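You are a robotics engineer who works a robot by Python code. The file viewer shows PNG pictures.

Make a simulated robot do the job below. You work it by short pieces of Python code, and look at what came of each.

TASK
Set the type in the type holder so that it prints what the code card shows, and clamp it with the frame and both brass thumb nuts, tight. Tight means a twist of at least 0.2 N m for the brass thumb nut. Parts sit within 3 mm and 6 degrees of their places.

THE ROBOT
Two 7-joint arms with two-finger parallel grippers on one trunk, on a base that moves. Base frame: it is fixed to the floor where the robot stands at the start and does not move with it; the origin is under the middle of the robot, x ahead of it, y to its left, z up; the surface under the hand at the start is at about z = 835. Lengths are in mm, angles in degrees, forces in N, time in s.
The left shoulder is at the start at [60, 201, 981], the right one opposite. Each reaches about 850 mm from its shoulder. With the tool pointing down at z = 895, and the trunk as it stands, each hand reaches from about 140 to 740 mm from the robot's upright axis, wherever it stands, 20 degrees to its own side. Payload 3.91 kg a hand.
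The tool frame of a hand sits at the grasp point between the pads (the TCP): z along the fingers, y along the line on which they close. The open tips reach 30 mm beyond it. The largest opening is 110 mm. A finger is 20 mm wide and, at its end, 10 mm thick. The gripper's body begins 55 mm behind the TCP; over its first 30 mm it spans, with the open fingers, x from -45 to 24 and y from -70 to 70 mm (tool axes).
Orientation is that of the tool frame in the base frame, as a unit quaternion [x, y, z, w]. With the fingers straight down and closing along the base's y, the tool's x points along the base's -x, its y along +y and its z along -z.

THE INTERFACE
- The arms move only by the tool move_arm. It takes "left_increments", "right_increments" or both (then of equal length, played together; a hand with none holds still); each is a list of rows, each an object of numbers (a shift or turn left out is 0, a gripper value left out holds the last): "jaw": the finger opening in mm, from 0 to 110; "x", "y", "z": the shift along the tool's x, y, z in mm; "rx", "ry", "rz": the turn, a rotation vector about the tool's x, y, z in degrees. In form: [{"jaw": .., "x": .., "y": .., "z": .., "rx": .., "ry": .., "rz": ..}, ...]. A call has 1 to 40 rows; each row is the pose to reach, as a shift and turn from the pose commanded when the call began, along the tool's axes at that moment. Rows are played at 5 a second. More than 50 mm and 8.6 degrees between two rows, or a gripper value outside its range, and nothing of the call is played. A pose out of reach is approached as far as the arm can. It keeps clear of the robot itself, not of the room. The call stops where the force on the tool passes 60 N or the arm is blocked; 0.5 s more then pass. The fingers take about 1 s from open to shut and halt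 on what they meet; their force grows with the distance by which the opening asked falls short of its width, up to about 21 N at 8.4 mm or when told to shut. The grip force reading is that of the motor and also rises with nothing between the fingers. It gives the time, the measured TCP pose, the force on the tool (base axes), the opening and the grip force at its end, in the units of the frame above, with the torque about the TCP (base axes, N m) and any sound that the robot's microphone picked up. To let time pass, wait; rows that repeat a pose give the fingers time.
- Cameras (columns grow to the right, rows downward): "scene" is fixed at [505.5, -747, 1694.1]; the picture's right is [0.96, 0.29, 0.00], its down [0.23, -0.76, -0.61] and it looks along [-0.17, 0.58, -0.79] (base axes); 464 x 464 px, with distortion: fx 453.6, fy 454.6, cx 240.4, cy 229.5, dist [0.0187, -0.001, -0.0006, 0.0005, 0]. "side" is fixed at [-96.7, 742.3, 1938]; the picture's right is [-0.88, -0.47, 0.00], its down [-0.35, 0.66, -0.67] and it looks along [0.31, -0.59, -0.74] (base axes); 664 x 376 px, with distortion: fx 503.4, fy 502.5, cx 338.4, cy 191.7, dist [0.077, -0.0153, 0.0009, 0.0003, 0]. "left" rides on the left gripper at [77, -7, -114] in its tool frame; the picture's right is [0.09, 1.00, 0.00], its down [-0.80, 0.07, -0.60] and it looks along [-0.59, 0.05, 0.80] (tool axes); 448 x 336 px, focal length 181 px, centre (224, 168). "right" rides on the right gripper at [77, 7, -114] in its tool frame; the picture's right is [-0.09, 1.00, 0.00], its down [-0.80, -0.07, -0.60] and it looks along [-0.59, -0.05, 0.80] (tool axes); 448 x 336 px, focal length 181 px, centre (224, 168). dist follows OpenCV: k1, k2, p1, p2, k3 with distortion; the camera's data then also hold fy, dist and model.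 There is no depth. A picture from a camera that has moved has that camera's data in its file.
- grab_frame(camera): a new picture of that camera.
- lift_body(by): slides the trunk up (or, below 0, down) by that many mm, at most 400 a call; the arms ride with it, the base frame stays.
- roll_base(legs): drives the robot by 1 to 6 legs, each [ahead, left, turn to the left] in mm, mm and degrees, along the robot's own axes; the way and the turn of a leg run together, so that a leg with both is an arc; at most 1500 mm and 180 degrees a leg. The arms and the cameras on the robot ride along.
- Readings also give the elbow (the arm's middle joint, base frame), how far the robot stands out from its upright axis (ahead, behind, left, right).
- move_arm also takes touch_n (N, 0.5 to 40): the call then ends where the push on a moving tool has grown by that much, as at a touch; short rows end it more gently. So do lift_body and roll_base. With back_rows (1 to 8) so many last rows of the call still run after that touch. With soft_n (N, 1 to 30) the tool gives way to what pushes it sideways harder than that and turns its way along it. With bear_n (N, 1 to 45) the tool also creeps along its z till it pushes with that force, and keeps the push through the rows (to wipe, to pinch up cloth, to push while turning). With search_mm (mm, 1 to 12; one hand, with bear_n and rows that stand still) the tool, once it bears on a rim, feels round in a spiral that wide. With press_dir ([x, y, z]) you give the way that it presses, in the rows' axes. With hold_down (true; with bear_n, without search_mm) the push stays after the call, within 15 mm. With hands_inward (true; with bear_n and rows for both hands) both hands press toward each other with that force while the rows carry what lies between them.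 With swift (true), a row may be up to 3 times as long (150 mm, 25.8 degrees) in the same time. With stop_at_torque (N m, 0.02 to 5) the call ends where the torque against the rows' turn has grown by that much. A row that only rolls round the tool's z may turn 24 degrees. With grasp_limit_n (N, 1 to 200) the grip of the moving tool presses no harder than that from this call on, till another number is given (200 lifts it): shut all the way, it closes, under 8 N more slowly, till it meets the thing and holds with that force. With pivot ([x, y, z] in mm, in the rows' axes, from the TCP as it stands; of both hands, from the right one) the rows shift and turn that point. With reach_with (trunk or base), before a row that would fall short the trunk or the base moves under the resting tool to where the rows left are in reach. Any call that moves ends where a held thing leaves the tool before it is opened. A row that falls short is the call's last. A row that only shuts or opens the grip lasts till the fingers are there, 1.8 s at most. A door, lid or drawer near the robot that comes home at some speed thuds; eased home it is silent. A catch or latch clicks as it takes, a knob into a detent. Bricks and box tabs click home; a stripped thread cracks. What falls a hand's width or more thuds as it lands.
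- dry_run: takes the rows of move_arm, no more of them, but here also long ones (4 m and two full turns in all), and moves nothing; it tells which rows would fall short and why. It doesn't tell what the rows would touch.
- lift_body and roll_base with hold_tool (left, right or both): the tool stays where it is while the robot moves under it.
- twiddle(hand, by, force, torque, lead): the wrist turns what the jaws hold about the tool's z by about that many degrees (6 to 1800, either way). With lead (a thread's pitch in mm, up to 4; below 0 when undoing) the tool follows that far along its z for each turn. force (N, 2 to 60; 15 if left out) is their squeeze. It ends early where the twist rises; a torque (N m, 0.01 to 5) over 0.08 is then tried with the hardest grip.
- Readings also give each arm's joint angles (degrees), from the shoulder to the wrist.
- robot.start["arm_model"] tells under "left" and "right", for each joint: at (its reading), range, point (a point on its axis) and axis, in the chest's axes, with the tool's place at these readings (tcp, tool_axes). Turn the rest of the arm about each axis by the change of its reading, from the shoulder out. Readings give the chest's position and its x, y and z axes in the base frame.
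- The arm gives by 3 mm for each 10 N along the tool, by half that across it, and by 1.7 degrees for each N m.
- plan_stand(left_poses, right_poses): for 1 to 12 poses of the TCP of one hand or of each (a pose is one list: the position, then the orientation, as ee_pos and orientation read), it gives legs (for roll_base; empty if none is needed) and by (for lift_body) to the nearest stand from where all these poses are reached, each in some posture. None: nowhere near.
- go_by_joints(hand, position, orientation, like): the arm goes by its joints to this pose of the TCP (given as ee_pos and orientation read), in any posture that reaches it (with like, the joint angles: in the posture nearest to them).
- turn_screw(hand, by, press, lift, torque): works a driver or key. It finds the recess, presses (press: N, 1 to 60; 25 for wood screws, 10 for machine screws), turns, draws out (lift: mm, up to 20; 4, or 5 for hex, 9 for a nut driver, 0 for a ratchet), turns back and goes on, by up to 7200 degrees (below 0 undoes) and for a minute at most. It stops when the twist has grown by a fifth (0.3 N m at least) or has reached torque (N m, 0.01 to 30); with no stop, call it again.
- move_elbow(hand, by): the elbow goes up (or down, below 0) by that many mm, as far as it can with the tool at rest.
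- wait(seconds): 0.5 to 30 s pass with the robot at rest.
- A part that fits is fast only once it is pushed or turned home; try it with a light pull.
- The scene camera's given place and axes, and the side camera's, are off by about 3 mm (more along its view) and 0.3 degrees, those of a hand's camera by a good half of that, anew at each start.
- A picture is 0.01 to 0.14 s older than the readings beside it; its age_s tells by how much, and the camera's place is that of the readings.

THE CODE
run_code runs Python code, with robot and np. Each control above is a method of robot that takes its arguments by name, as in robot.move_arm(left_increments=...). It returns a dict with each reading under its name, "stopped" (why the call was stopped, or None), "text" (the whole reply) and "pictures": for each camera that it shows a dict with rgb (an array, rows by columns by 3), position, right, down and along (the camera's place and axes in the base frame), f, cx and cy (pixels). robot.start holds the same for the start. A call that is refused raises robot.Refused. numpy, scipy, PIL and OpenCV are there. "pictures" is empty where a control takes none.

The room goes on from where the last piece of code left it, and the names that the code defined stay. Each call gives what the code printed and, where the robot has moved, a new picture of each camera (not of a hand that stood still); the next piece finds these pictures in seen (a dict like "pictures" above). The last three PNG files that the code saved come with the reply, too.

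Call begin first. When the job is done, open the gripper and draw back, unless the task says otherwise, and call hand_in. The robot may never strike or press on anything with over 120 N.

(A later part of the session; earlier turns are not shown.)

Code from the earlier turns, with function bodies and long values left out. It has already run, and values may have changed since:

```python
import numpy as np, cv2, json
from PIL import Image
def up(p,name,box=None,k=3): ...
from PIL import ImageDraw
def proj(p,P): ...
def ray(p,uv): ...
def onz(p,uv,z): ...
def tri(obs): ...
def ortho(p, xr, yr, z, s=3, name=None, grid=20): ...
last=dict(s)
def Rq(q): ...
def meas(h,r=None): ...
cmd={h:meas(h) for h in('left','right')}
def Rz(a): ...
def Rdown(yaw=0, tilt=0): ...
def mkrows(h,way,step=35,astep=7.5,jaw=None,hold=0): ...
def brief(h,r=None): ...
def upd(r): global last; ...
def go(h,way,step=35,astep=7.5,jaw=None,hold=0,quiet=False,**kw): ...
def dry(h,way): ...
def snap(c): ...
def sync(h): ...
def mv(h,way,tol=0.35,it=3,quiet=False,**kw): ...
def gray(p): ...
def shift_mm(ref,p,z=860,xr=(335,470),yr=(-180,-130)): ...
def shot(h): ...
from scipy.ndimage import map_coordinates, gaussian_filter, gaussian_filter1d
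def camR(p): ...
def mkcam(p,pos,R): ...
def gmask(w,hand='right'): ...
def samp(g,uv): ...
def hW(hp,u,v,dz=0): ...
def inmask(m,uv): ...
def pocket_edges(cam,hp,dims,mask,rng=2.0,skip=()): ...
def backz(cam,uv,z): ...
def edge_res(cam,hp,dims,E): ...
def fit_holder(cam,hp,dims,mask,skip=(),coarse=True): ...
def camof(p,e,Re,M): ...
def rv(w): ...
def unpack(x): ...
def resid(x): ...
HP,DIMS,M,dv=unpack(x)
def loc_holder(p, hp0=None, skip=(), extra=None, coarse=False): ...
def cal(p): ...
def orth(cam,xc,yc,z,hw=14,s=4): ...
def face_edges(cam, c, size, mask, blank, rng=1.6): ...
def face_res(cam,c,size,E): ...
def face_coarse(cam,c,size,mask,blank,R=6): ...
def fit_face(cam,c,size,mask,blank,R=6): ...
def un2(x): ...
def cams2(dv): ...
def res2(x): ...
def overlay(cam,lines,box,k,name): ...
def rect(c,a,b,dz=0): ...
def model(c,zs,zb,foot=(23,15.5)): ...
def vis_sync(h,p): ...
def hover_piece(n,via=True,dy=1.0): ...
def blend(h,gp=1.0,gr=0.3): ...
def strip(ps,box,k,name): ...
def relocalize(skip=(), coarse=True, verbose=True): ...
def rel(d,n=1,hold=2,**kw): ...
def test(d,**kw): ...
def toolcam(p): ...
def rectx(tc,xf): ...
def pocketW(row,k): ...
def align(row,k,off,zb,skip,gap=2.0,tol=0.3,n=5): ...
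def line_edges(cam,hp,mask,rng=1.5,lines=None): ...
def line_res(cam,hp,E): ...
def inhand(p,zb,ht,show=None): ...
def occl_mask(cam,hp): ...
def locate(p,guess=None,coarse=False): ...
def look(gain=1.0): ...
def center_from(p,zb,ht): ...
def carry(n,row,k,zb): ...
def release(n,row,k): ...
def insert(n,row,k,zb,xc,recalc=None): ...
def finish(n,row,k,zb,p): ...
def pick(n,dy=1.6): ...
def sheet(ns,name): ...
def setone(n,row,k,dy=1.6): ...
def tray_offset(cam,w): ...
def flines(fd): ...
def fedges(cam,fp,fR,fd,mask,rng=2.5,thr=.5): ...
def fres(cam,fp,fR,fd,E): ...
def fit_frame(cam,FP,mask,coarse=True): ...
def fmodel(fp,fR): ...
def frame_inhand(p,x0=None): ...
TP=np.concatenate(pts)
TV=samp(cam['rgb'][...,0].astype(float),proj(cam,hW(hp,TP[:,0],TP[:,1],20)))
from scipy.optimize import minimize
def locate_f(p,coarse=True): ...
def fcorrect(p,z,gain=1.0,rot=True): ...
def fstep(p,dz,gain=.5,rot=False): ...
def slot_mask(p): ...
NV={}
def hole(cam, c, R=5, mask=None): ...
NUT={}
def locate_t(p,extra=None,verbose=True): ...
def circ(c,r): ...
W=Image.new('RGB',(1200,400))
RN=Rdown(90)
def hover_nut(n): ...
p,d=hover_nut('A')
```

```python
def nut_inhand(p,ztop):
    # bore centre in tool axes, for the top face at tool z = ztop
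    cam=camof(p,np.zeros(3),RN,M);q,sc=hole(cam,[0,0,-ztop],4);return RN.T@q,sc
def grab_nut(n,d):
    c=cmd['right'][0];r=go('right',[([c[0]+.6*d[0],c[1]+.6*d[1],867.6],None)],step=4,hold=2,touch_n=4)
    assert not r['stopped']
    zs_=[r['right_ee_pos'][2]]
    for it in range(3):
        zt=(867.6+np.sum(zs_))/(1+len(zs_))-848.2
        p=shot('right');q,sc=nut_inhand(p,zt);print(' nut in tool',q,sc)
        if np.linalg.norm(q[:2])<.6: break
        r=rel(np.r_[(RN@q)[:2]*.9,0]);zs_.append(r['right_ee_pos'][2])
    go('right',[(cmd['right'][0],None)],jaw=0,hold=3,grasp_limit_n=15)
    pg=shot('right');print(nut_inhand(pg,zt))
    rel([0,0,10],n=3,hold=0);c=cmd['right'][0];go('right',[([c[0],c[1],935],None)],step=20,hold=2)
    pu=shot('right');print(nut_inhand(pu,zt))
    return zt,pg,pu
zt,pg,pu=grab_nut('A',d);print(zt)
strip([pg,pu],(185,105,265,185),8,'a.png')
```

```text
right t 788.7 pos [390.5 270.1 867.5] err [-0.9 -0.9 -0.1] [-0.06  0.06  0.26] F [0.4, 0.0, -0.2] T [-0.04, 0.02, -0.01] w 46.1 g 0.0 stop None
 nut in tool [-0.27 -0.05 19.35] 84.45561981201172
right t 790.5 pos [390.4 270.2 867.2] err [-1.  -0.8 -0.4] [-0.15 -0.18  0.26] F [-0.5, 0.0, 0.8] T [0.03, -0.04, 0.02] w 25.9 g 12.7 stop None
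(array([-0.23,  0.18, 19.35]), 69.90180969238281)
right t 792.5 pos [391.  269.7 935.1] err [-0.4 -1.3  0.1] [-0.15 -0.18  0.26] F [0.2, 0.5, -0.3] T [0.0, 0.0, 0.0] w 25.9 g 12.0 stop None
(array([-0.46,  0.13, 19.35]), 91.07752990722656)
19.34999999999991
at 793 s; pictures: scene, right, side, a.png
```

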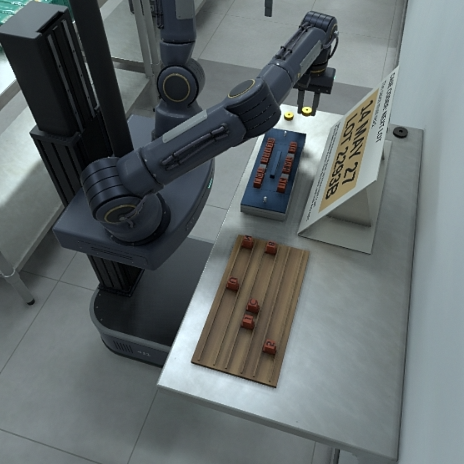

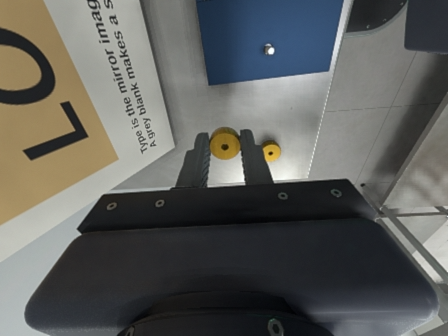

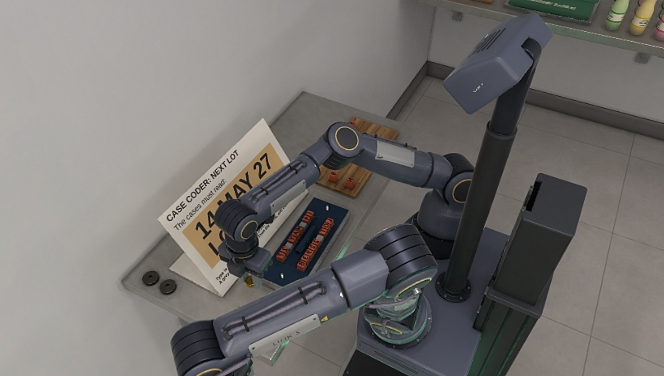

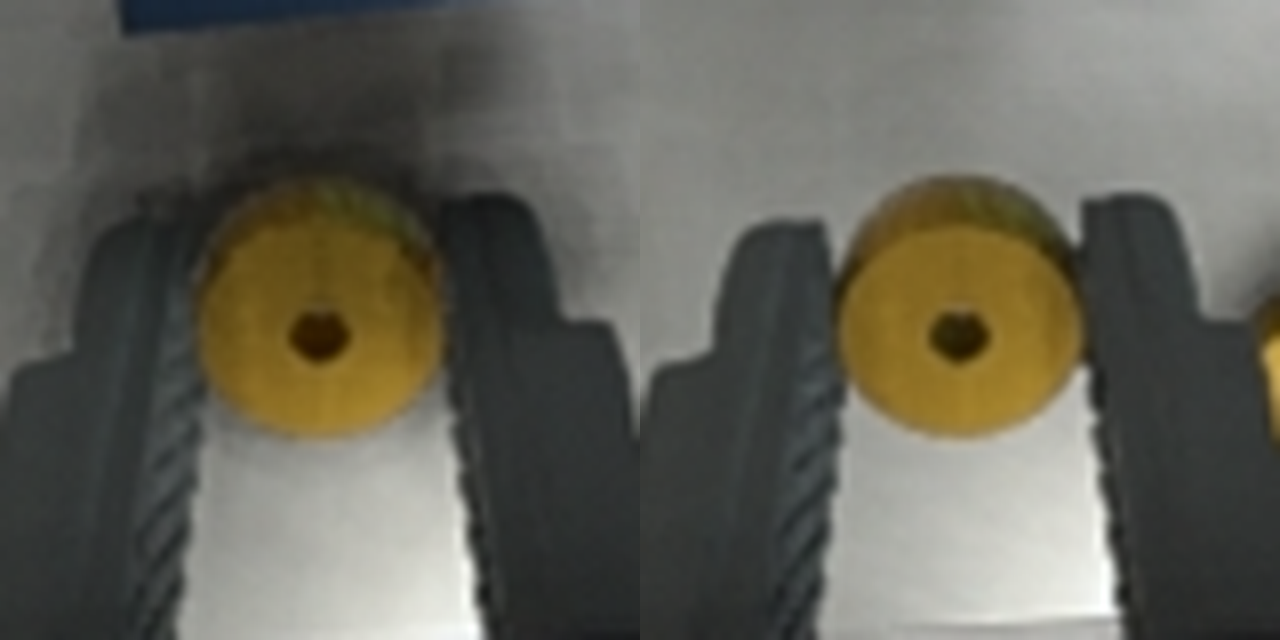

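```python
NMASK=np.ones((336,448),np.uint8);NMASK[122:,204:246]=0
def lookt(gain=1.0,verbose=False):
    p=locate_t(shot('right'),NMASK,verbose)
    if p['score']<.75 or np.linalg.norm(p['true']-p['ee'][0])>3.5: raise RuntimeError(('bad loc',p['score'],p['true'],p['ee'][0]))
    c=cmd['right'][0];cmd['right']=(c+gain*(p['true']-c),cmd['right'][1]);return p
def to_stud(sg,R,off,zb):
    st=hW(HP,0.3,sg*122+.4,16);tgt=st-R@np.array([off[0],off[1],0]);tgt[2]=st[2]+zb+3
    go('right',[([tgt[0],tgt[1],940],R)],hold=2);blend('right',1,.5)
    go('right',[([tgt[0],tgt[1],922],R)],step=8,hold=2,touch_n=4,quiet=True);p=lookt(.9,True)
    for it in range(4):
        t=tgt+[0,0,.6*(it%2)]
        go('right',[(t,R)],hold=2,quiet=True);p=lookt(1/(it+1.5));e=p['true']-t;print('  align',e,round(p['score'],2))
        if it and np.linalg.norm(e[:2])<.45: break
    return st,tgt,p
def down_stud(st,tgt,zb,n=10,lim=2.5):
    F=np.zeros(3)
    for i in range(n):
        xy=np.clip(0.14*F[:2]*(abs(F[:2])>.6),-.4,.4)
        r=rel([xy[0],xy[1],-1.0],hold=3);F=np.array(r['right_mean force']);p=lookt(0)
        print('   F',F,r['right_wrist_torque'],'depth',round(st[2]+zb-p['true'][2],2),(p['true']-tgt)[:2],'sound' in r['text'])
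        if F[2]>lim: break
    return p
zbn=zt+13.7
st,tgt,p=to_stud(1,RN,(-.35,.1),zbn)
p2=down_stud(st,tgt,zbn)
print(last['text'])
strip([p,p2],(185,105,265,185),8,'a.png')
```

```text
right t 793.7 pos [350.  204.2 940.4] err [-0.2 -1.6  0.4] [-0.16 -0.16  0.32] F [-0.3, 0.1, -0.6] T [-0.01, -0.02, -0.01] w 25.9 g 12.1 stop None
  hp [352.23  84.33 865.26   1.52] score 0.97 4748 true [350.86 205.9  921.07]
  align [ 0.06 -0.02 -0.8 ] 0.96
  align [ 0.19  0.59 -0.31] 0.96
  align [0.41 0.31 0.37] 0.96
  align [ 0.38  0.34 -0.26] 0.96
   F [ 0.25  0.18 -0.64] [0.01, -0.02, -0.03] depth -3.32 [0.38 0.34] False
   F [-0.03 -0.42 -0.58] [-0.02, 0.01, 0.0] depth -2.48 [-0.3  -0.29] False
   F [ 0.13  0.22 -0.61] [-0.03, 0.0, 0.0] depth -1.45 [-0.04 -0.62] False
   F [ 0.19  0.12 -0.66] [0.01, -0.01, -0.05] depth -0.57 [-0.13  0.02] False
   F [-0.23 -0.06 -0.27] [0.03, -0.01, -0.01] depth 0.79 [ 0.18 -0.44] False
   F [-0.17 -1.96  1.81] [-0.09, 0.0, -0.02] depth 0.95 [ 0.13 -0.25] False
   F [ 0.13 -0.32 -0.46] [0.0, 0.0, -0.01] depth 3.02 [-0.52 -0.54] False
   F [ 0.61 -2.02 -0.21] [-0.08, -0.01, -0.02] depth 3.83 [-0.4  -0.42] False
   F [ 0.08 -0.46 -0.85] [0.0, 0.02, 0.0] depth 4.74 [-0.22 -0.59] False
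   F [ 0.27 -1.39 -0.5 ] [-0.08, 0.04, 0.01] depth 5.78 [-0.18 -0.39] False
time_s: 807.1
left_ee_pos: [217.0, 561.3, 1063.0]
left_orientation: [0.001, 1.0, 0.0, -0.001]
left_ft_force: [0.7, -0.1, 0.4]
left_mean force: [-0.14, -0.09, -0.07]
left_wrist_torque: [0.03, 0.0, 0.0]
left_gripper_width: 110.0
left_grip_force: 0.0
left_joint angles: [8.8, -5.5, -42.9, 83.8, -16.1, 84.2, -52.8]
left_elbow: [29.3, 310.7, 1301.1]
right_ee_pos: [350.0, 206.6, 908.2]
right_orientation: [-0.706, 0.708, 0.0, 0.0]
right_ft_force: [-0.1, -0.8, -0.6]
right_mean force: [0.27, -1.39, -0.5]
right_wrist_torque: [-0.08, 0.04, 0.01]
right_gripper_width: 25.9
right_grip_force: 12.9
right_joint angles: [-28.0, 68.2, 52.8, 75.6, -56.8, 83.0, -1.8]
right_elbow: [338.2, -106.9, 1149.4]
right joints allow a turn about the tool's z of: [240.0, -170.0]
trunk travel left (down, up): [-426.0, 164.0]
robot x, y, heading: [-1.9, 1.1, 0.1]
stands out: [408.0, 287.0, 631.0, 294.0]
chest position: [0.4, 1.0, 981.8]
chest axes: [[1.0, -0.0001, -0.0013], [0.0001, 1.0, -0.0015], [0.0013, 0.0015, 1.0]]
at 807 s; pictures: scene, right, side, a.png
```

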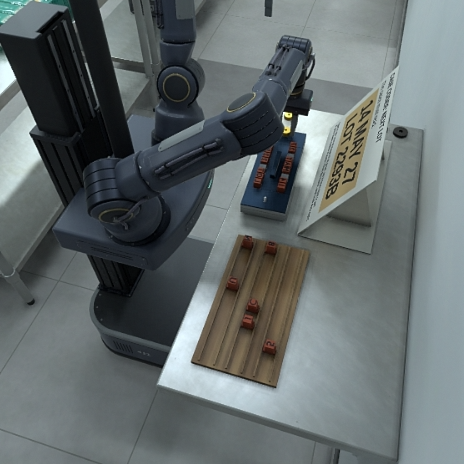

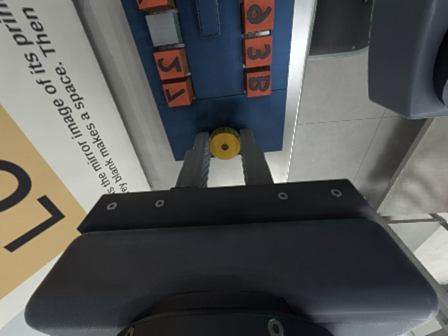

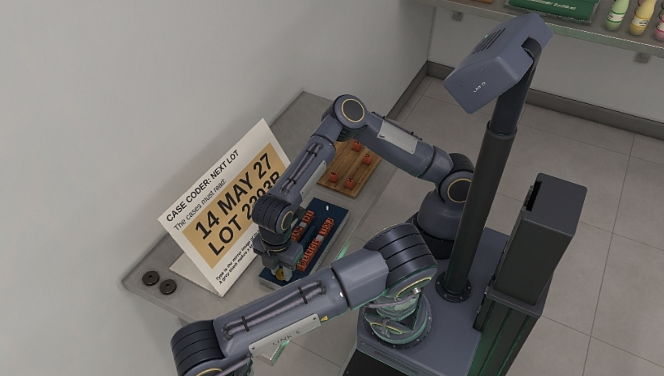

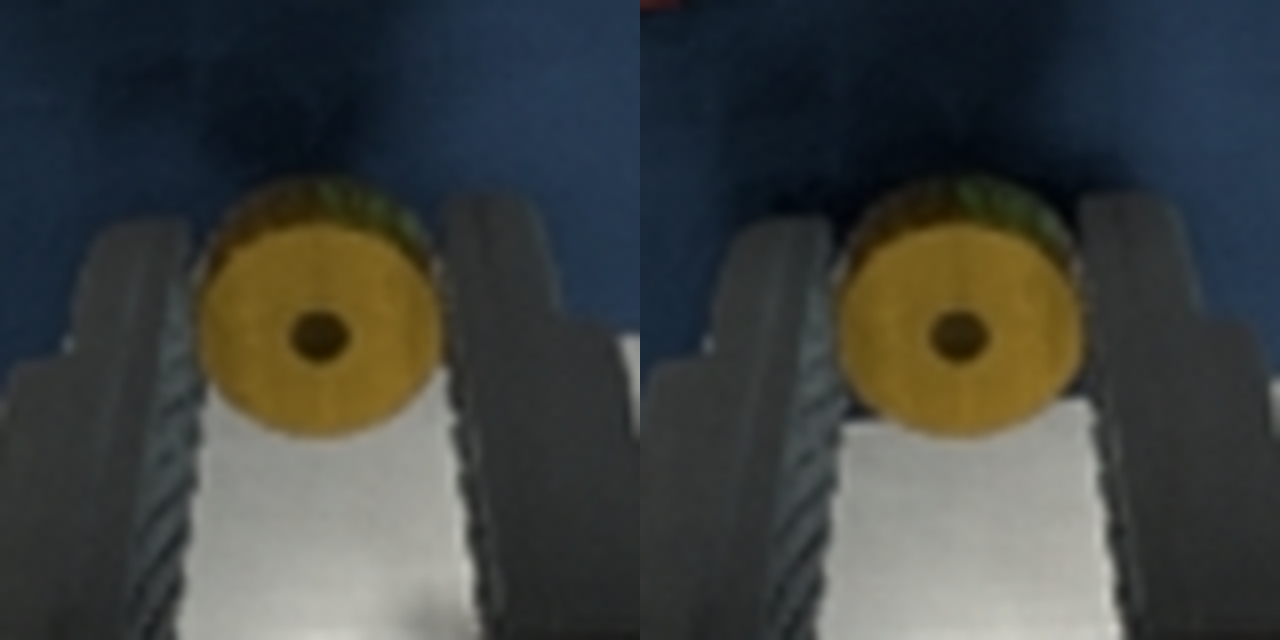

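```python
rel([0,-.3,0],hold=1)
p2=down_stud(st,tgt,zbn,8)
strip([p,p2],(185,105,265,185),8,'a.png')
```

```text
F [ 0.07 -0.07 -0.54] [0.04, -0.01, 0.03] depth 7.44 [-0.43 -1.24] False
   F [ 0.64 -0.65 -0.88] [-0.07, -0.02, 0.0] depth 8.62 [-0.1  -0.99] False
   F [0.22 0.02 1.65] [0.01, -0.01, -0.05] depth 8.56 [-0.08 -1.05] False
   F [-0.14  0.88  4.4 ] [0.02, 0.05, -0.05] depth 8.63 [-0.11 -1.06] False
at 811 s; pictures: scene, side, a.png
```

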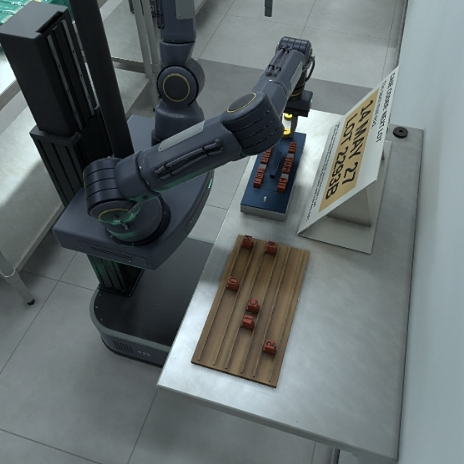

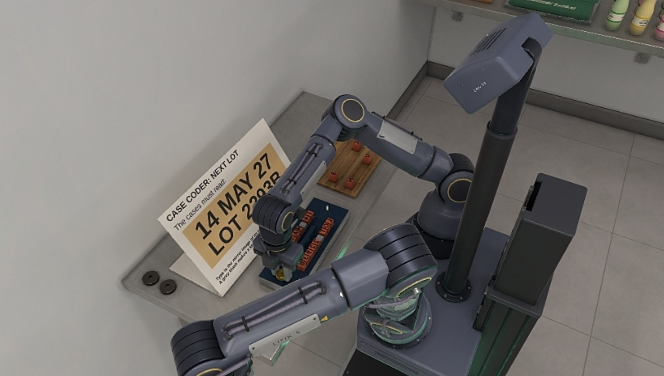

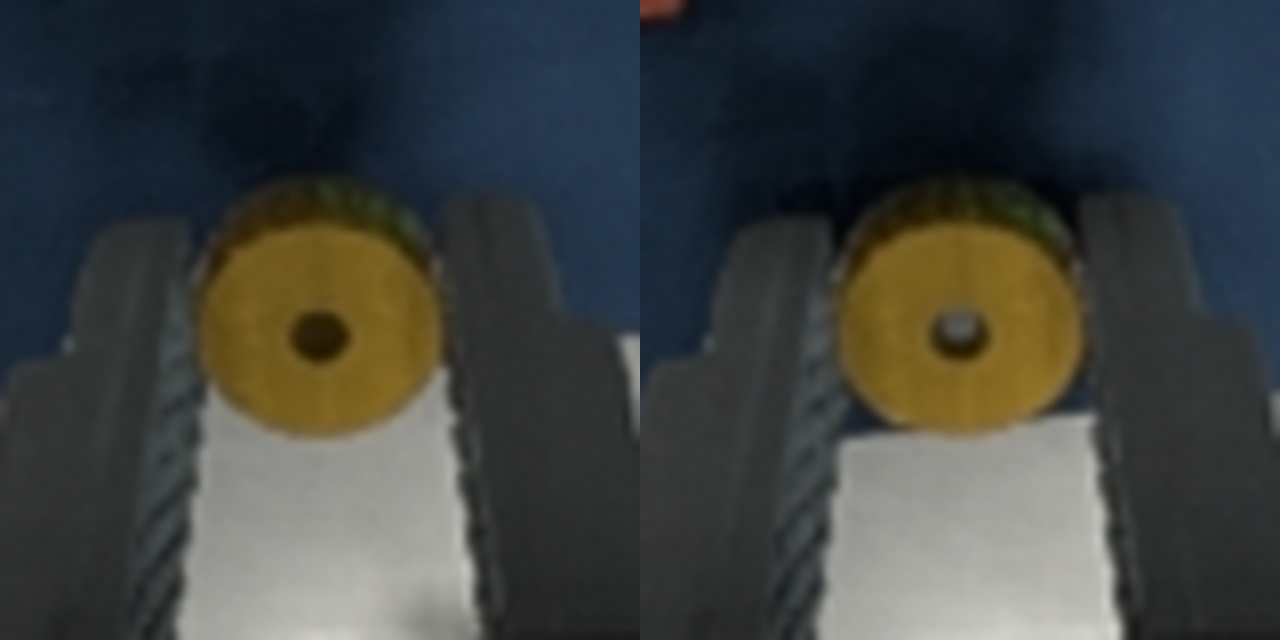

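```python
def show(r,keys=('time_s','right_ee_pos','right_orientation','right_ft_force','right_mean force','right_wrist_torque','right_gripper_width','right_grip_force','right_joint angles')):
    print({k:r.get(k) for k in keys});print('  ',[l for l in r['text'].split('\n') if not l.startswith(('left','right_','time','trunk','robot x','stands','chest'))])
rows=[dict(rz=15.*i,z=15.*i/360) for i in range(1,11)];rows+=[rows[-1]]*3
r=upd(robot.move_arm(right_increments=rows,stop_at_torque=0.15));show(r);sync('right')
p=shot('right');locate_t(p,NMASK);up(p,'a.png',(130,40,320,190),6)
```

```text
{'time_s': 814.0, 'right_ee_pos': [349.1, 206.3, 904.0], 'right_orientation': [0.503, 0.864, 0.001, -0.002], 'right_ft_force': [-1.1, 3.0, 1.1], 'right_mean force': [-0.94, 3.69, 1.92], 'right_wrist_torque': [0.15, 0.0, 0.02], 'right_gripper_width': 26.1, 'right_grip_force': 12.3, 'right_joint angles': [-40.4, 59.0, 26.7, 75.8, -34.8, 71.0, 137.1]}
   ["right joints allow a turn about the tool's z of: [90.0, -320.0]"]
  hp [356.09  87.35 864.34   1.48] score -0.0 0 true [346.   202.77 904.09]
at 814 s; pictures: scene, right, side, a.png
```

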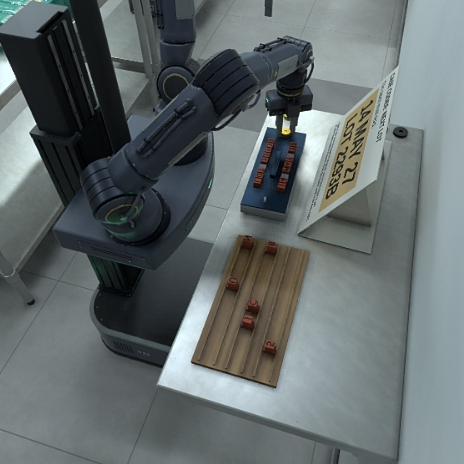

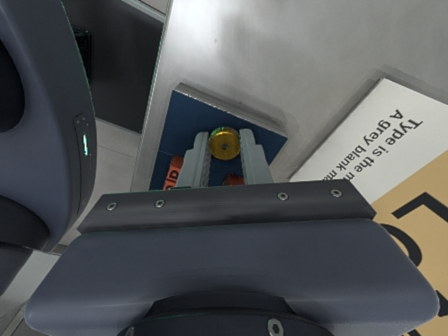

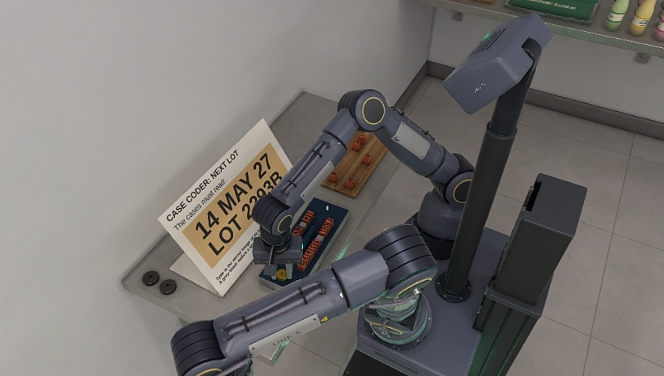

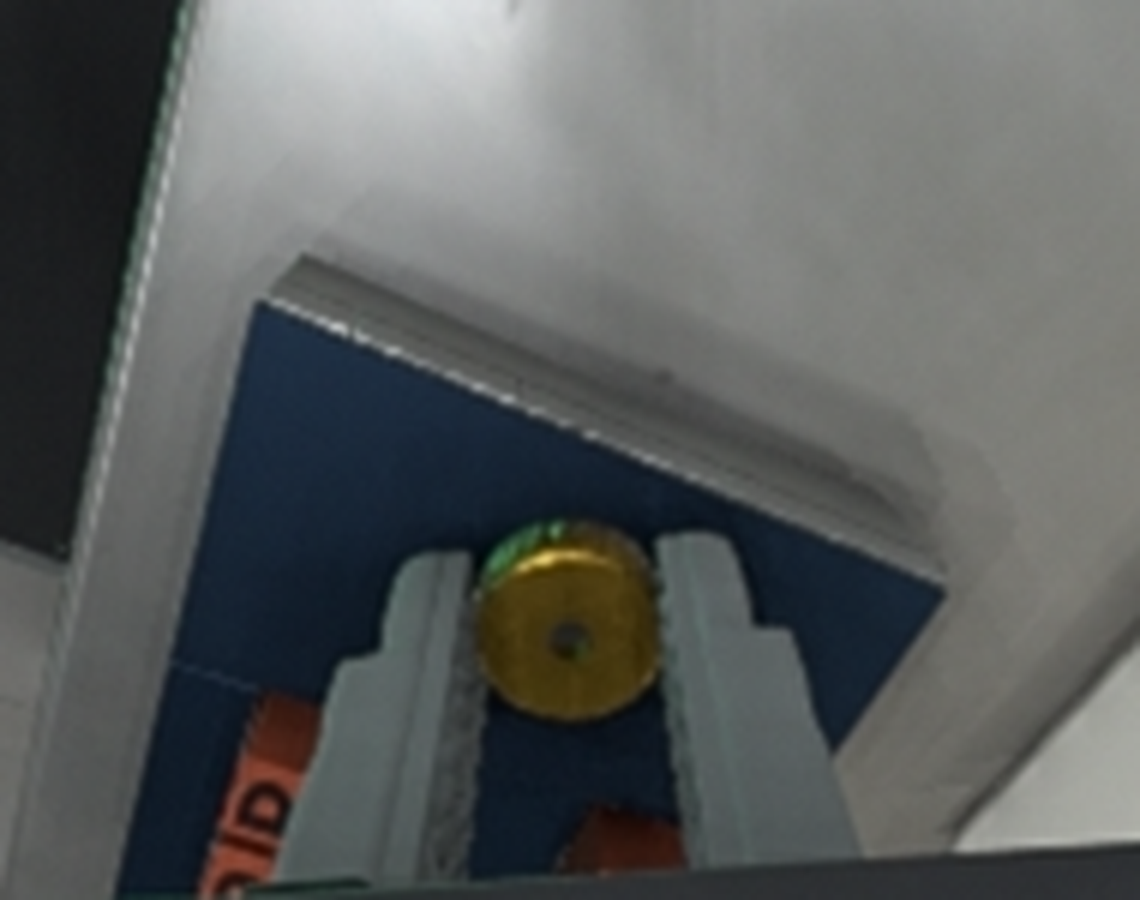

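```python
r=rel([-.1,.45,0],hold=3);print(r['right_mean force'])
r=upd(robot.twiddle(hand='right',by=720,force=12,torque=0.3,lead=1.0));show(r);sync('right')
p=shot('right');locate_t(p,NMASK);up(p,'a.png',(130,40,320,190),6)
print(nut_inhand(p,19.35))
```

```text
[-0.69, 1.05, 1.89]
{'time_s': 862.0, 'right_ee_pos': [348.9, 205.5, 903.4], 'right_orientation': [0.508, 0.861, -0.004, -0.006], 'right_ft_force': [0.6, 0.2, -0.4], 'right_mean force': [0.03, -0.15, -0.11], 'right_wrist_torque': [0.03, 0.05, -0.03], 'right_gripper_width': 41.1, 'right_grip_force': 0.0, 'right_joint angles': [-65.8, 57.8, -17.7, 75.2, 4.3, 65.3, 112.8]}
   ['fingers rolled: 720.0', 'strokes: 5']
  hp [356.09  87.35 864.34   1.48] score -0.0 0 true [345.81 201.97 903.49]
(array([-1.71, -1.36, 19.35]), 7.290037631988525)
at 862 s; pictures: scene, right, side, a.png
```

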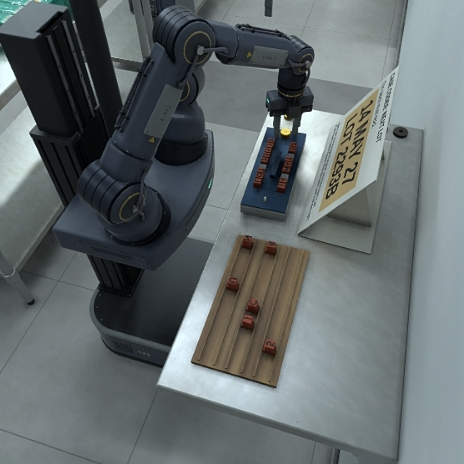

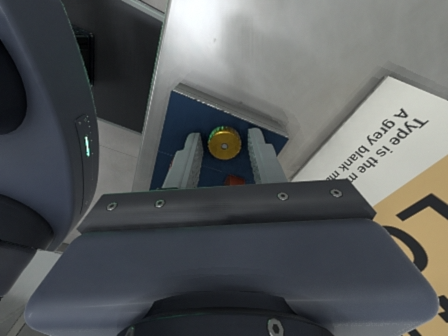

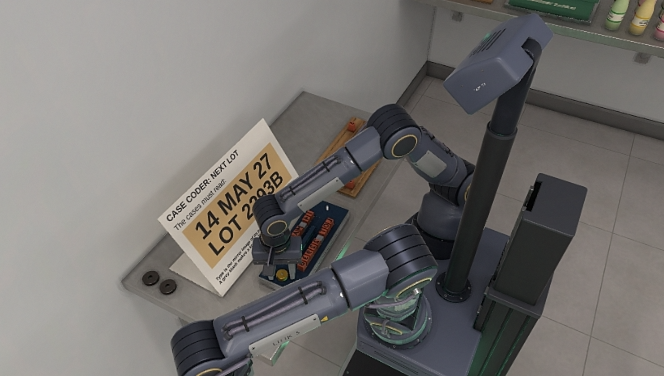

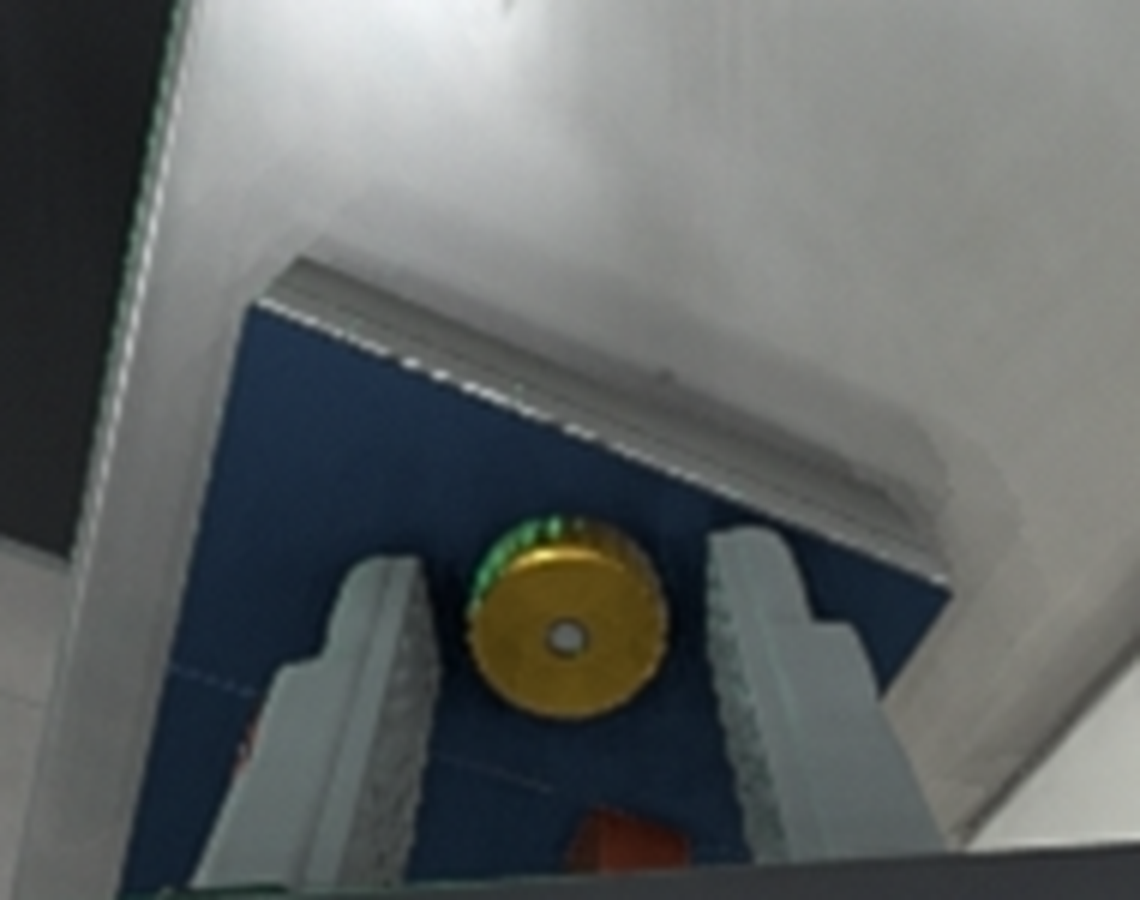

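```python
r=upd(robot.twiddle(hand='right',by=1080,force=12,torque=0.3,lead=1.0));show(r);sync('right')
p=shot('right');up(p,'a.png',(130,40,320,190),6)
```

```text
{'time_s': 917.2, 'right_ee_pos': [350.6, 207.7, 901.4], 'right_orientation': [0.05, 0.999, -0.002, -0.011], 'right_ft_force': [0.2, -0.6, -0.3], 'right_mean force': [0.02, -0.02, 0.11], 'right_wrist_torque': [0.03, -0.01, -0.02], 'right_gripper_width': 40.7, 'right_grip_force': 0.0, 'right_joint angles': [-58.7, 56.9, -5.7, 74.8, -6.2, 65.8, 64.2]}
   ['fingers rolled: 657.0', 'strokes: 6', 'stopped: the twist at the wrist rose to the torque asked for']
at 917 s; pictures: scene, right, side, a.png
```

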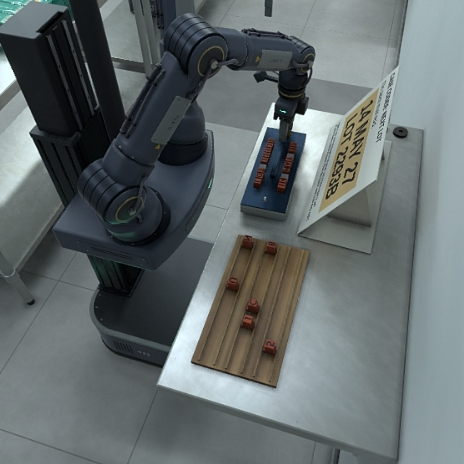

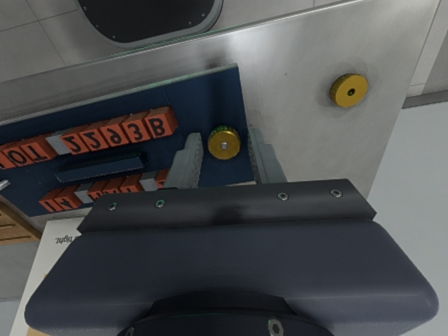

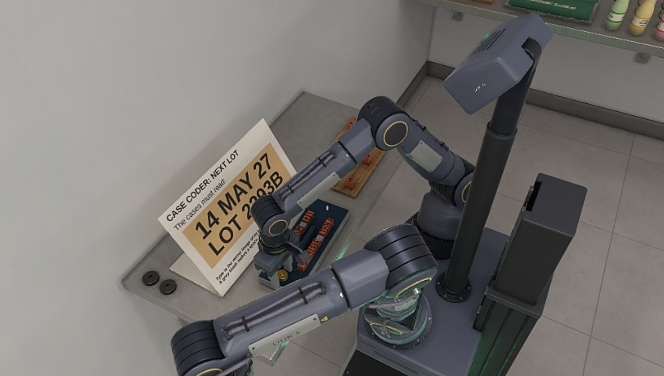

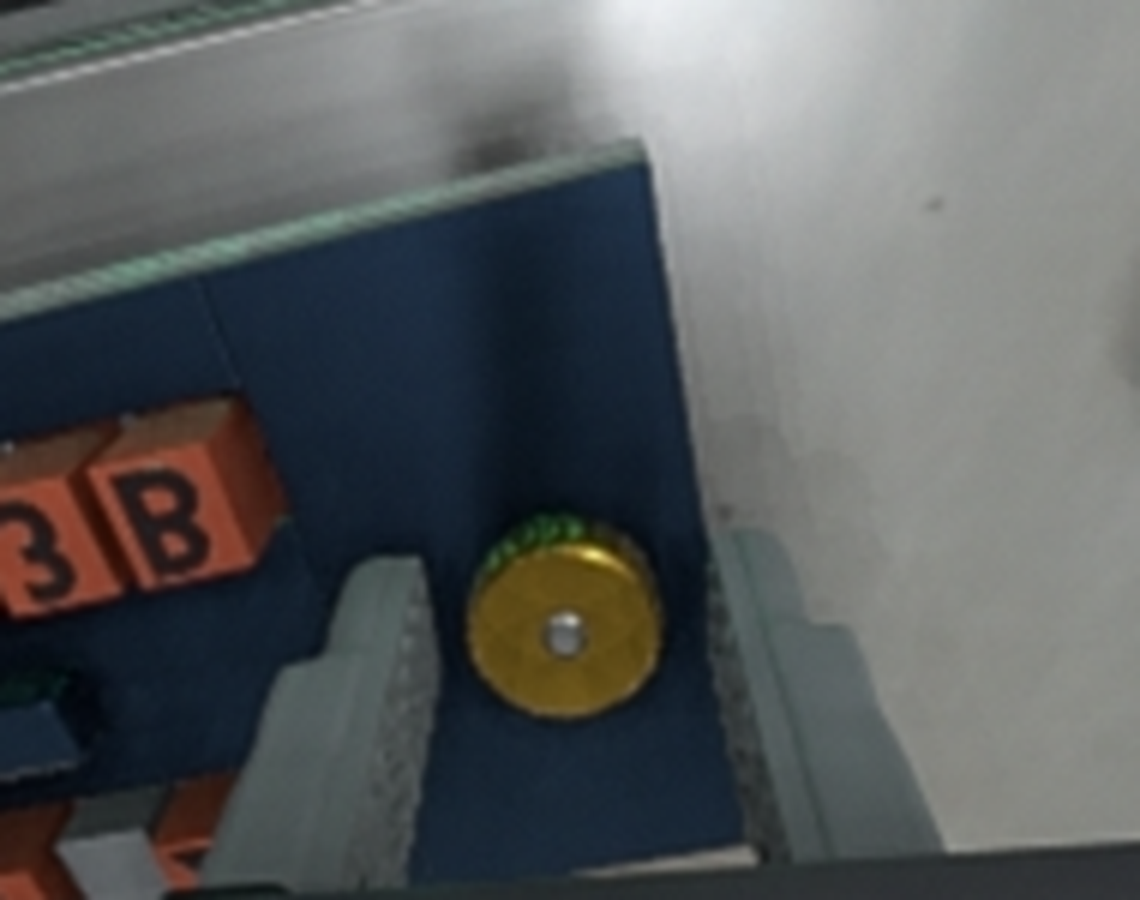

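```python
c=cmd['right'][0]
go('right',[([c[0],c[1],940],None)],step=10,hold=1)
sync('right')
print(dry('right',[([334.6,323.4,935],RN),([334.6,323.4,867],RN)]))
go('right',[([350,240,940],Rdown(45))],hold=2);blend('right',1,.8)
p,d=hover_nut('B');brief('right');print(last['right_joint angles']);up(p,'b.png',(150,50,300,190),7)
```

```text
right t 918.4 pos [349.5 208.2 939.4] err [-1.1  0.5 -0.6] [0. 0. 0.] F [-0.2, -0.7, -0.1] T [-0.02, -0.03, -0.03] w 40.7 g 0.1 stop None
every row is in reach
right t 920.3 pos [351.  238.2 939.9] err [ 1.  -1.8 -0.1] [ 0.03 -0.36  0.39] F [-0.7, -0.3, -0.2] T [0.02, -0.01, -0.02] w 40.7 g 0.1 stop None
 nut [335.14 323.15 847.98] 103 d [  2.84  -0.25 -41.41]
 nut [335.32 322.16 847.98] 96 d [ -0.48  -0.14 -41.38]
right t 925.8 pos [335.8 322.3 889.8] err [ 0.3 -0.9  0.7] [ 0.18  0.21 -0.15] F [-0.7, 0.8, -0.4] T [0.04, 0.0, -0.01] w 45.8 g 0.2 stop None
[-57.4, 75.7, 14.1, 45.2, -22.6, 79.0, -18.4]
at 926 s; pictures: scene, right, side, b.png
```

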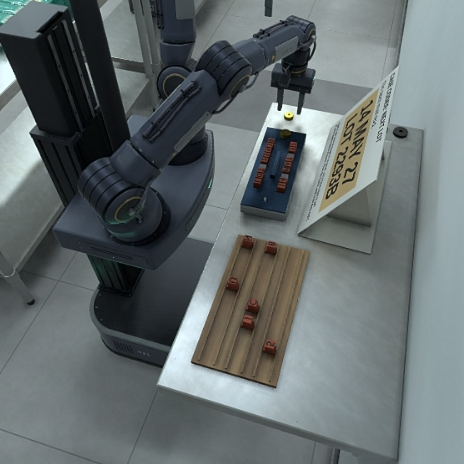

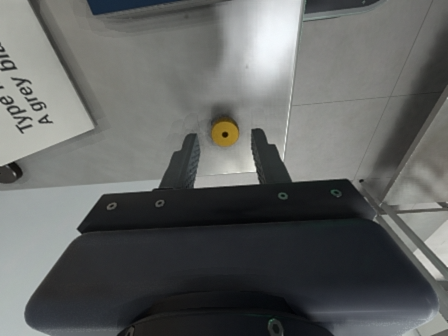

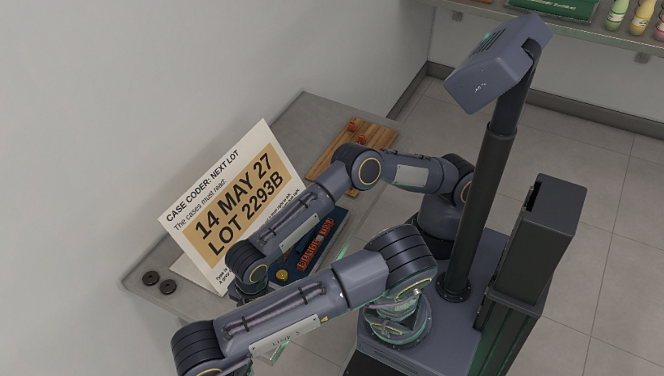

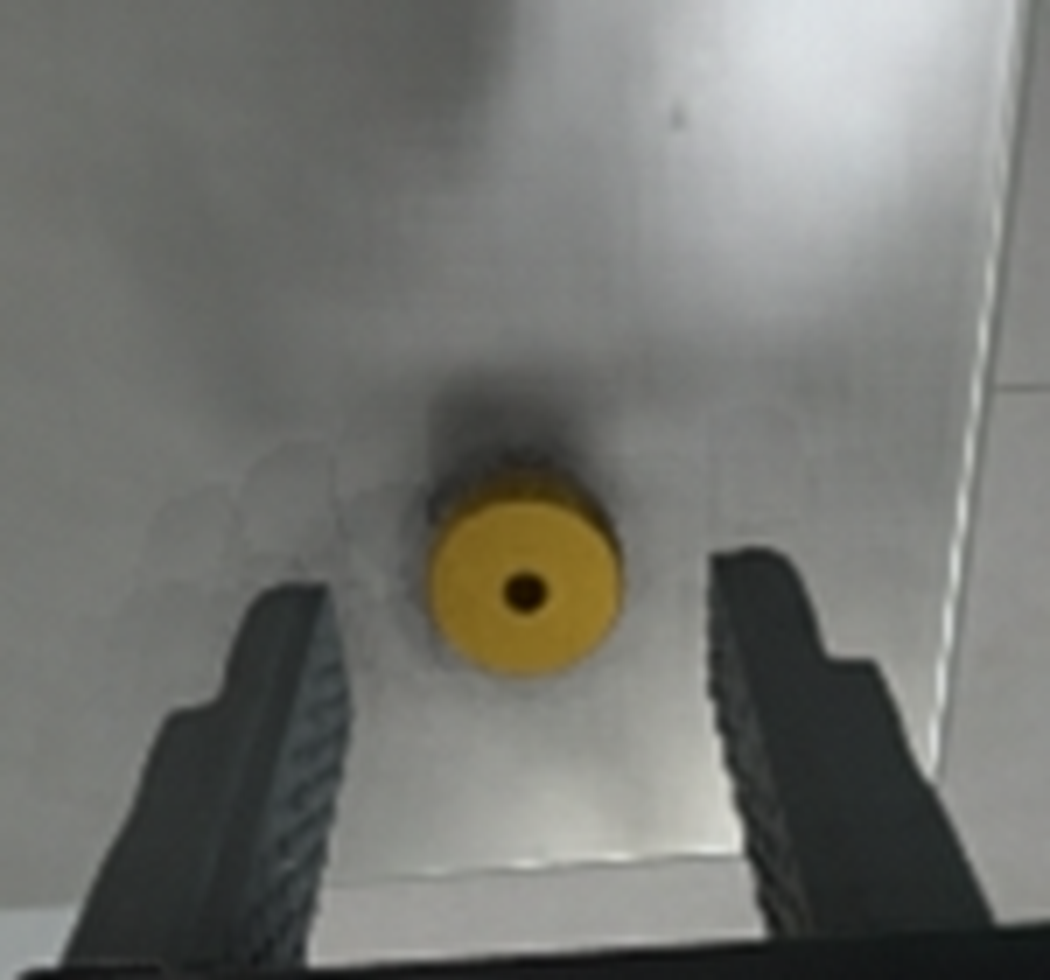

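```python
def grab_nut(n,d):
    c=cmd['right'][0];r=go('right',[([c[0]+.6*d[0],c[1]+.6*d[1]+.6,867.4],None)],step=4,hold=2,touch_n=4)
    assert not r['stopped']
    zs_=[r['right_ee_pos'][2]]
    for it in range(4):
        zt=(867.4+np.sum(zs_))/(1+len(zs_))-846.5
        p=shot('right');q,sc=nut_inhand(p,zt);print(' nut in tool',q,sc)
        if np.linalg.norm(q[:2])<.6: break
        r=rel(np.r_[(RN@q)[:2]*.9,0]);zs_.append(r['right_ee_pos'][2])
    go('right',[(cmd['right'][0],None)],jaw=0,hold=3,grasp_limit_n=15)
    pg=shot('right');print(nut_inhand(pg,zt))
    rel([0,0,10],n=3,hold=0);c=cmd['right'][0];go('right',[([c[0],c[1],940],None)],step=20,hold=2)
    pu=shot('right');q=nut_inhand(pu,zt);print(q)
    assert 24<last['right_gripper_width']<28
    return zt,q[0],pu
zt,q,pu=grab_nut('B',d)
RB=Rdown(0)
go('right',[([352,100,945],Rdown(30))],step=25,hold=0)
zbn=zt+12
st,tgt,p=to_stud(-1,RB,q[:2],zbn)
p2=down_stud(st,tgt,zbn,8)
strip([pu,p,p2],(185,105,265,185),6,'a.png')
```

```text
right t 927.6 pos [333.9 322.8 866.9] err [-1.3 -0.9 -0.5] [ 0.18  0.21 -0.31] F [-0.2, -0.3, -0.4] T [-0.01, 0.01, -0.02] w 45.8 g 0.1 stop None
 nut in tool [-0.97 -0.89 20.65] 102.53883361816406
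 nut in tool [ 0.06 -0.   20.73] 97.27877807617188
right t 930.7 pos [335.4 324.5 867.9] err [-0.6 -0.1  0.5] [ 0.1  -0.03 -0.23] F [0.3, 0.3, -0.7] T [0.05, 0.03, 0.0] w 25.9 g 13.8 stop None
(array([ 0.27,  0.09, 20.73]), 83.99456024169922)
right t 932.9 pos [334.9 323.1 939.8] err [-1.1 -1.5 -0.2] [ 0.1  -0.03 -0.23] F [-1.0, -0.3, -0.5] T [0.0, 0.02, 0.0] w 25.9 g 13.5 stop None
(array([ 0.07,  0.08, 20.73]), 74.7978744506836)
right t 935.4 pos [349.9  97.9 945.2] err [-2.1 -2.1  0.2] [ 0.08  0.14 -0.09] F [-0.1, -0.8, 0.0] T [-0.01, 0.01, 0.01] w 25.9 g 14.8 stop None
right t 936.7 pos [355.8 -38.9 939.6] err [-0.8 -1.1 -0.4] [0.   0.   0.11] F [0.1, 0.6, -0.8] T [-0.02, 0.02, 0.0] w 25.9 g 13.5 stop None
  hp [353.55  85.17 864.09   1.62] score 0.94 11777 true [355.69 -39.05 922.94]
  align [0.03 0.14 0.55] 0.94
  align [-0.18  0.88  0.38] 0.94
  align [ 0.2   0.37 -0.18] 0.94
   F [ 0.18  0.16 -0.34] [0.02, -0.01, 0.04] depth -1.68 [0.42 0.25] False
   F [ 0.06 -1.16  1.06] [-0.07, 0.01, 0.02] depth -1.51 [0.13 0.52] False
   F [-0.24 -0.27  0.73] [0.03, -0.01, -0.03] depth -1.13 [0.13 0.13] False
   F [-0.69 -1.9   3.43] [-0.03, 0.01, -0.01] depth -0.76 [-0.2   0.12] False
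at 944 s; pictures: scene, right, side, a.png
```

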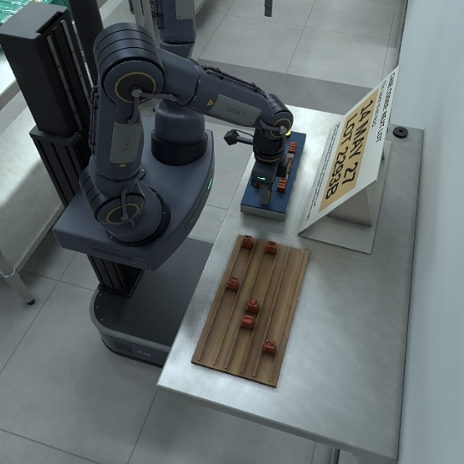

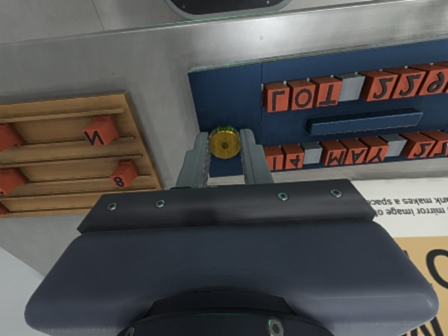

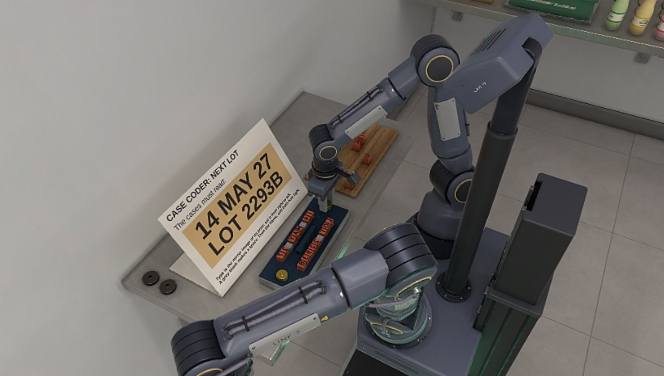

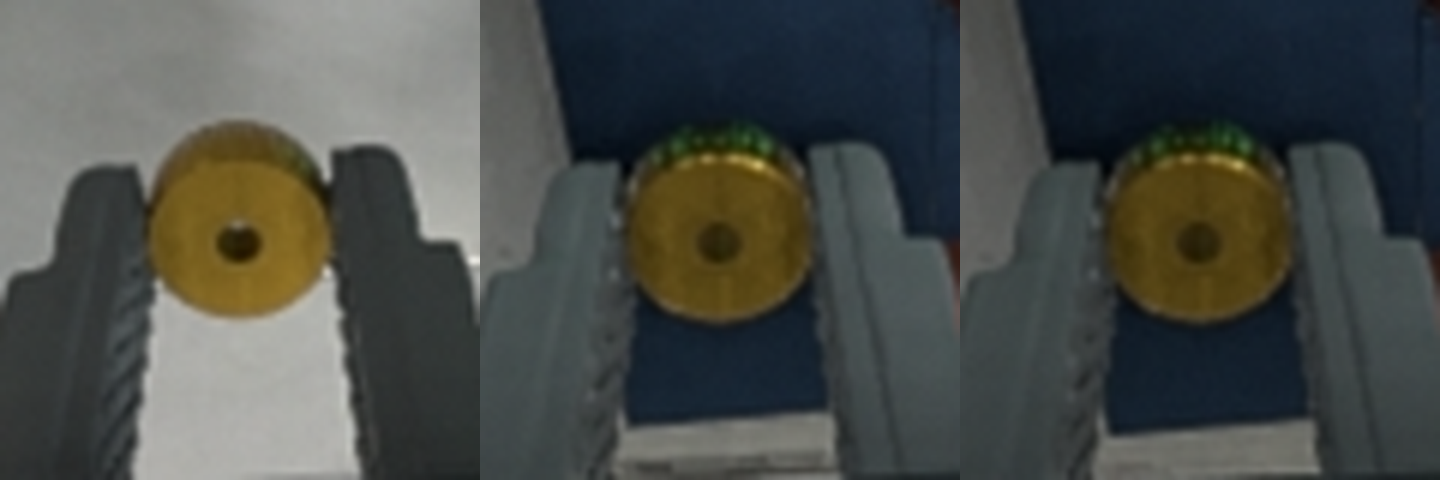

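```python
r=rel([-.25,-.7,0],hold=3);p=lookt(0);print(r['right_mean force'],st[2]+zbn-p['true'][2],(p['true']-tgt)[:2])
if r['right_mean force'][2]<2.5: p2=down_stud(st,tgt,zbn,13)
strip([p,p2],(185,105,265,185),6,'a.png')
```

```text
[-0.65, -0.31, -0.76] 0.9544474328475872 [-0.25 -0.36]
   F [-0.44  0.31 -0.16] [-0.01, -0.03, -0.03] depth 1.46 [-0.21 -0.66] False
   F [-0.5  -0.23 -0.87] [0.02, 0.0, 0.0] depth 2.91 [-0.21 -0.58] False
   F [-0.55 -0.12 -0.87] [-0.01, 0.03, 0.0] depth 3.82 [-0.37 -0.12] False
   F [-0.27 -0.32 -0.49] [0.01, -0.01, 0.0] depth 4.43 [-0.21 -0.51] False
   F [-0.35 -0.68 -0.74] [-0.03, 0.02, -0.02] depth 5.37 [-0.48 -0.23] False
   F [-0.4  -0.01 -1.  ] [-0.02, 0.01, 0.03] depth 6.63 [-0.62 -0.64] False
   F [-0.95  0.67  1.34] [0.03, -0.01, 0.02] depth 6.9 [-0.54 -0.63] False
   F [-0.08 -1.39  4.67] [0.02, 0.02, -0.02] depth 6.57 [-0.62 -0.65] False
at 952 s; pictures: scene, right, side, a.png
```

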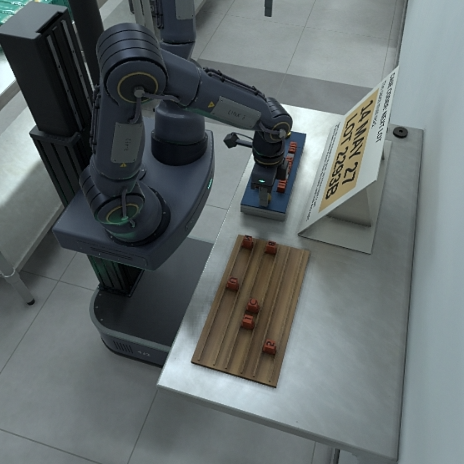

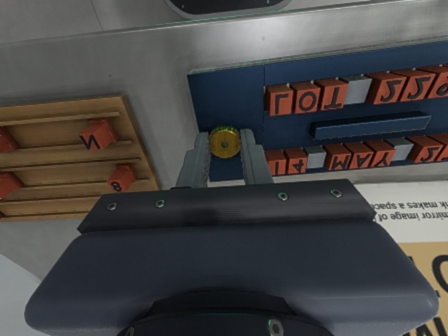

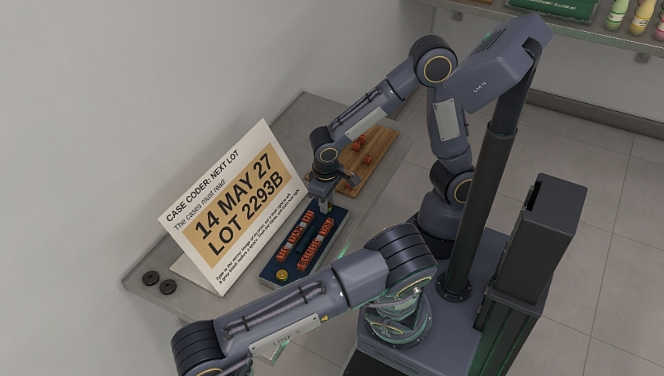

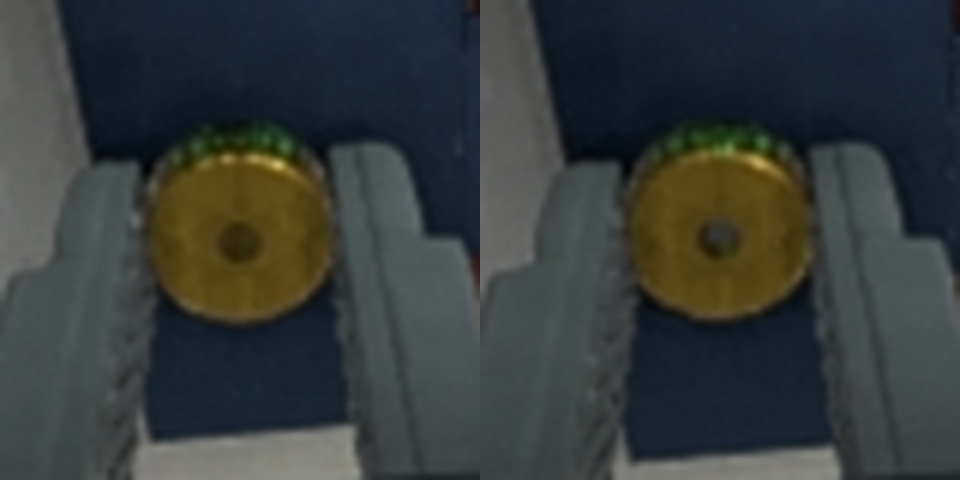

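```python
print([l for l in last['text'].split('\n') if 'allow' in l])
rows=[dict(rz=15.*i,z=15.*i/360) for i in range(1,8)];rows+=[rows[-1]]*3
r=upd(robot.move_arm(right_increments=rows,stop_at_torque=0.15));show(r);sync('right')
F=np.array(r['right_mean force'] if 'right_mean force' in r else r['right_ft_force'])
if np.linalg.norm(F[:2])>1.5: r=rel(np.r_[.13*F[:2],0],hold=3);print(r['right_mean force'])
r=upd(robot.twiddle(hand='right',by=900,force=12,torque=0.3,lead=1.0));show(r);sync('right')
p=shot('right');up(p,'a.png',(130,40,320,190),6)
```

```text
["right joints allow a turn about the tool's z of: [200.0, -260.0]"]
{'time_s': 953.9, 'right_ee_pos': [357.0, -37.8, 905.9], 'right_orientation': [0.792, 0.611, -0.002, 0.001], 'right_ft_force': [-2.5, -2.3, 3.8], 'right_mean force': [-2.42, -2.03, 4.18], 'right_wrist_torque': [-0.06, -0.03, 0.0], 'right_gripper_width': 25.8, 'right_grip_force': 12.7, 'right_joint angles': [-62.3, 31.5, -36.2, 112.4, 0.4, 51.5, 133.2]}
   ["right joints allow a turn about the tool's z of: [90.0, -360.0]"]
[-2.46, -2.03, 4.19]
{'time_s': 1013.2, 'right_ee_pos': [356.7, -38.7, 903.3], 'right_orientation': [0.798, 0.603, -0.006, -0.002], 'right_ft_force': [0.2, 0.0, 0.2], 'right_mean force': [-0.13, -0.7, -0.44], 'right_wrist_torque': [-0.01, -0.01, 0.01], 'right_gripper_width': 41.0, 'right_grip_force': 0.1, 'right_joint angles': [-70.8, 36.4, -48.7, 112.4, 11.1, 52.2, 124.3]}
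   ['fingers rolled: 900.0', 'strokes: 6']
at 1013 s; pictures: scene, right, side, a.png
```

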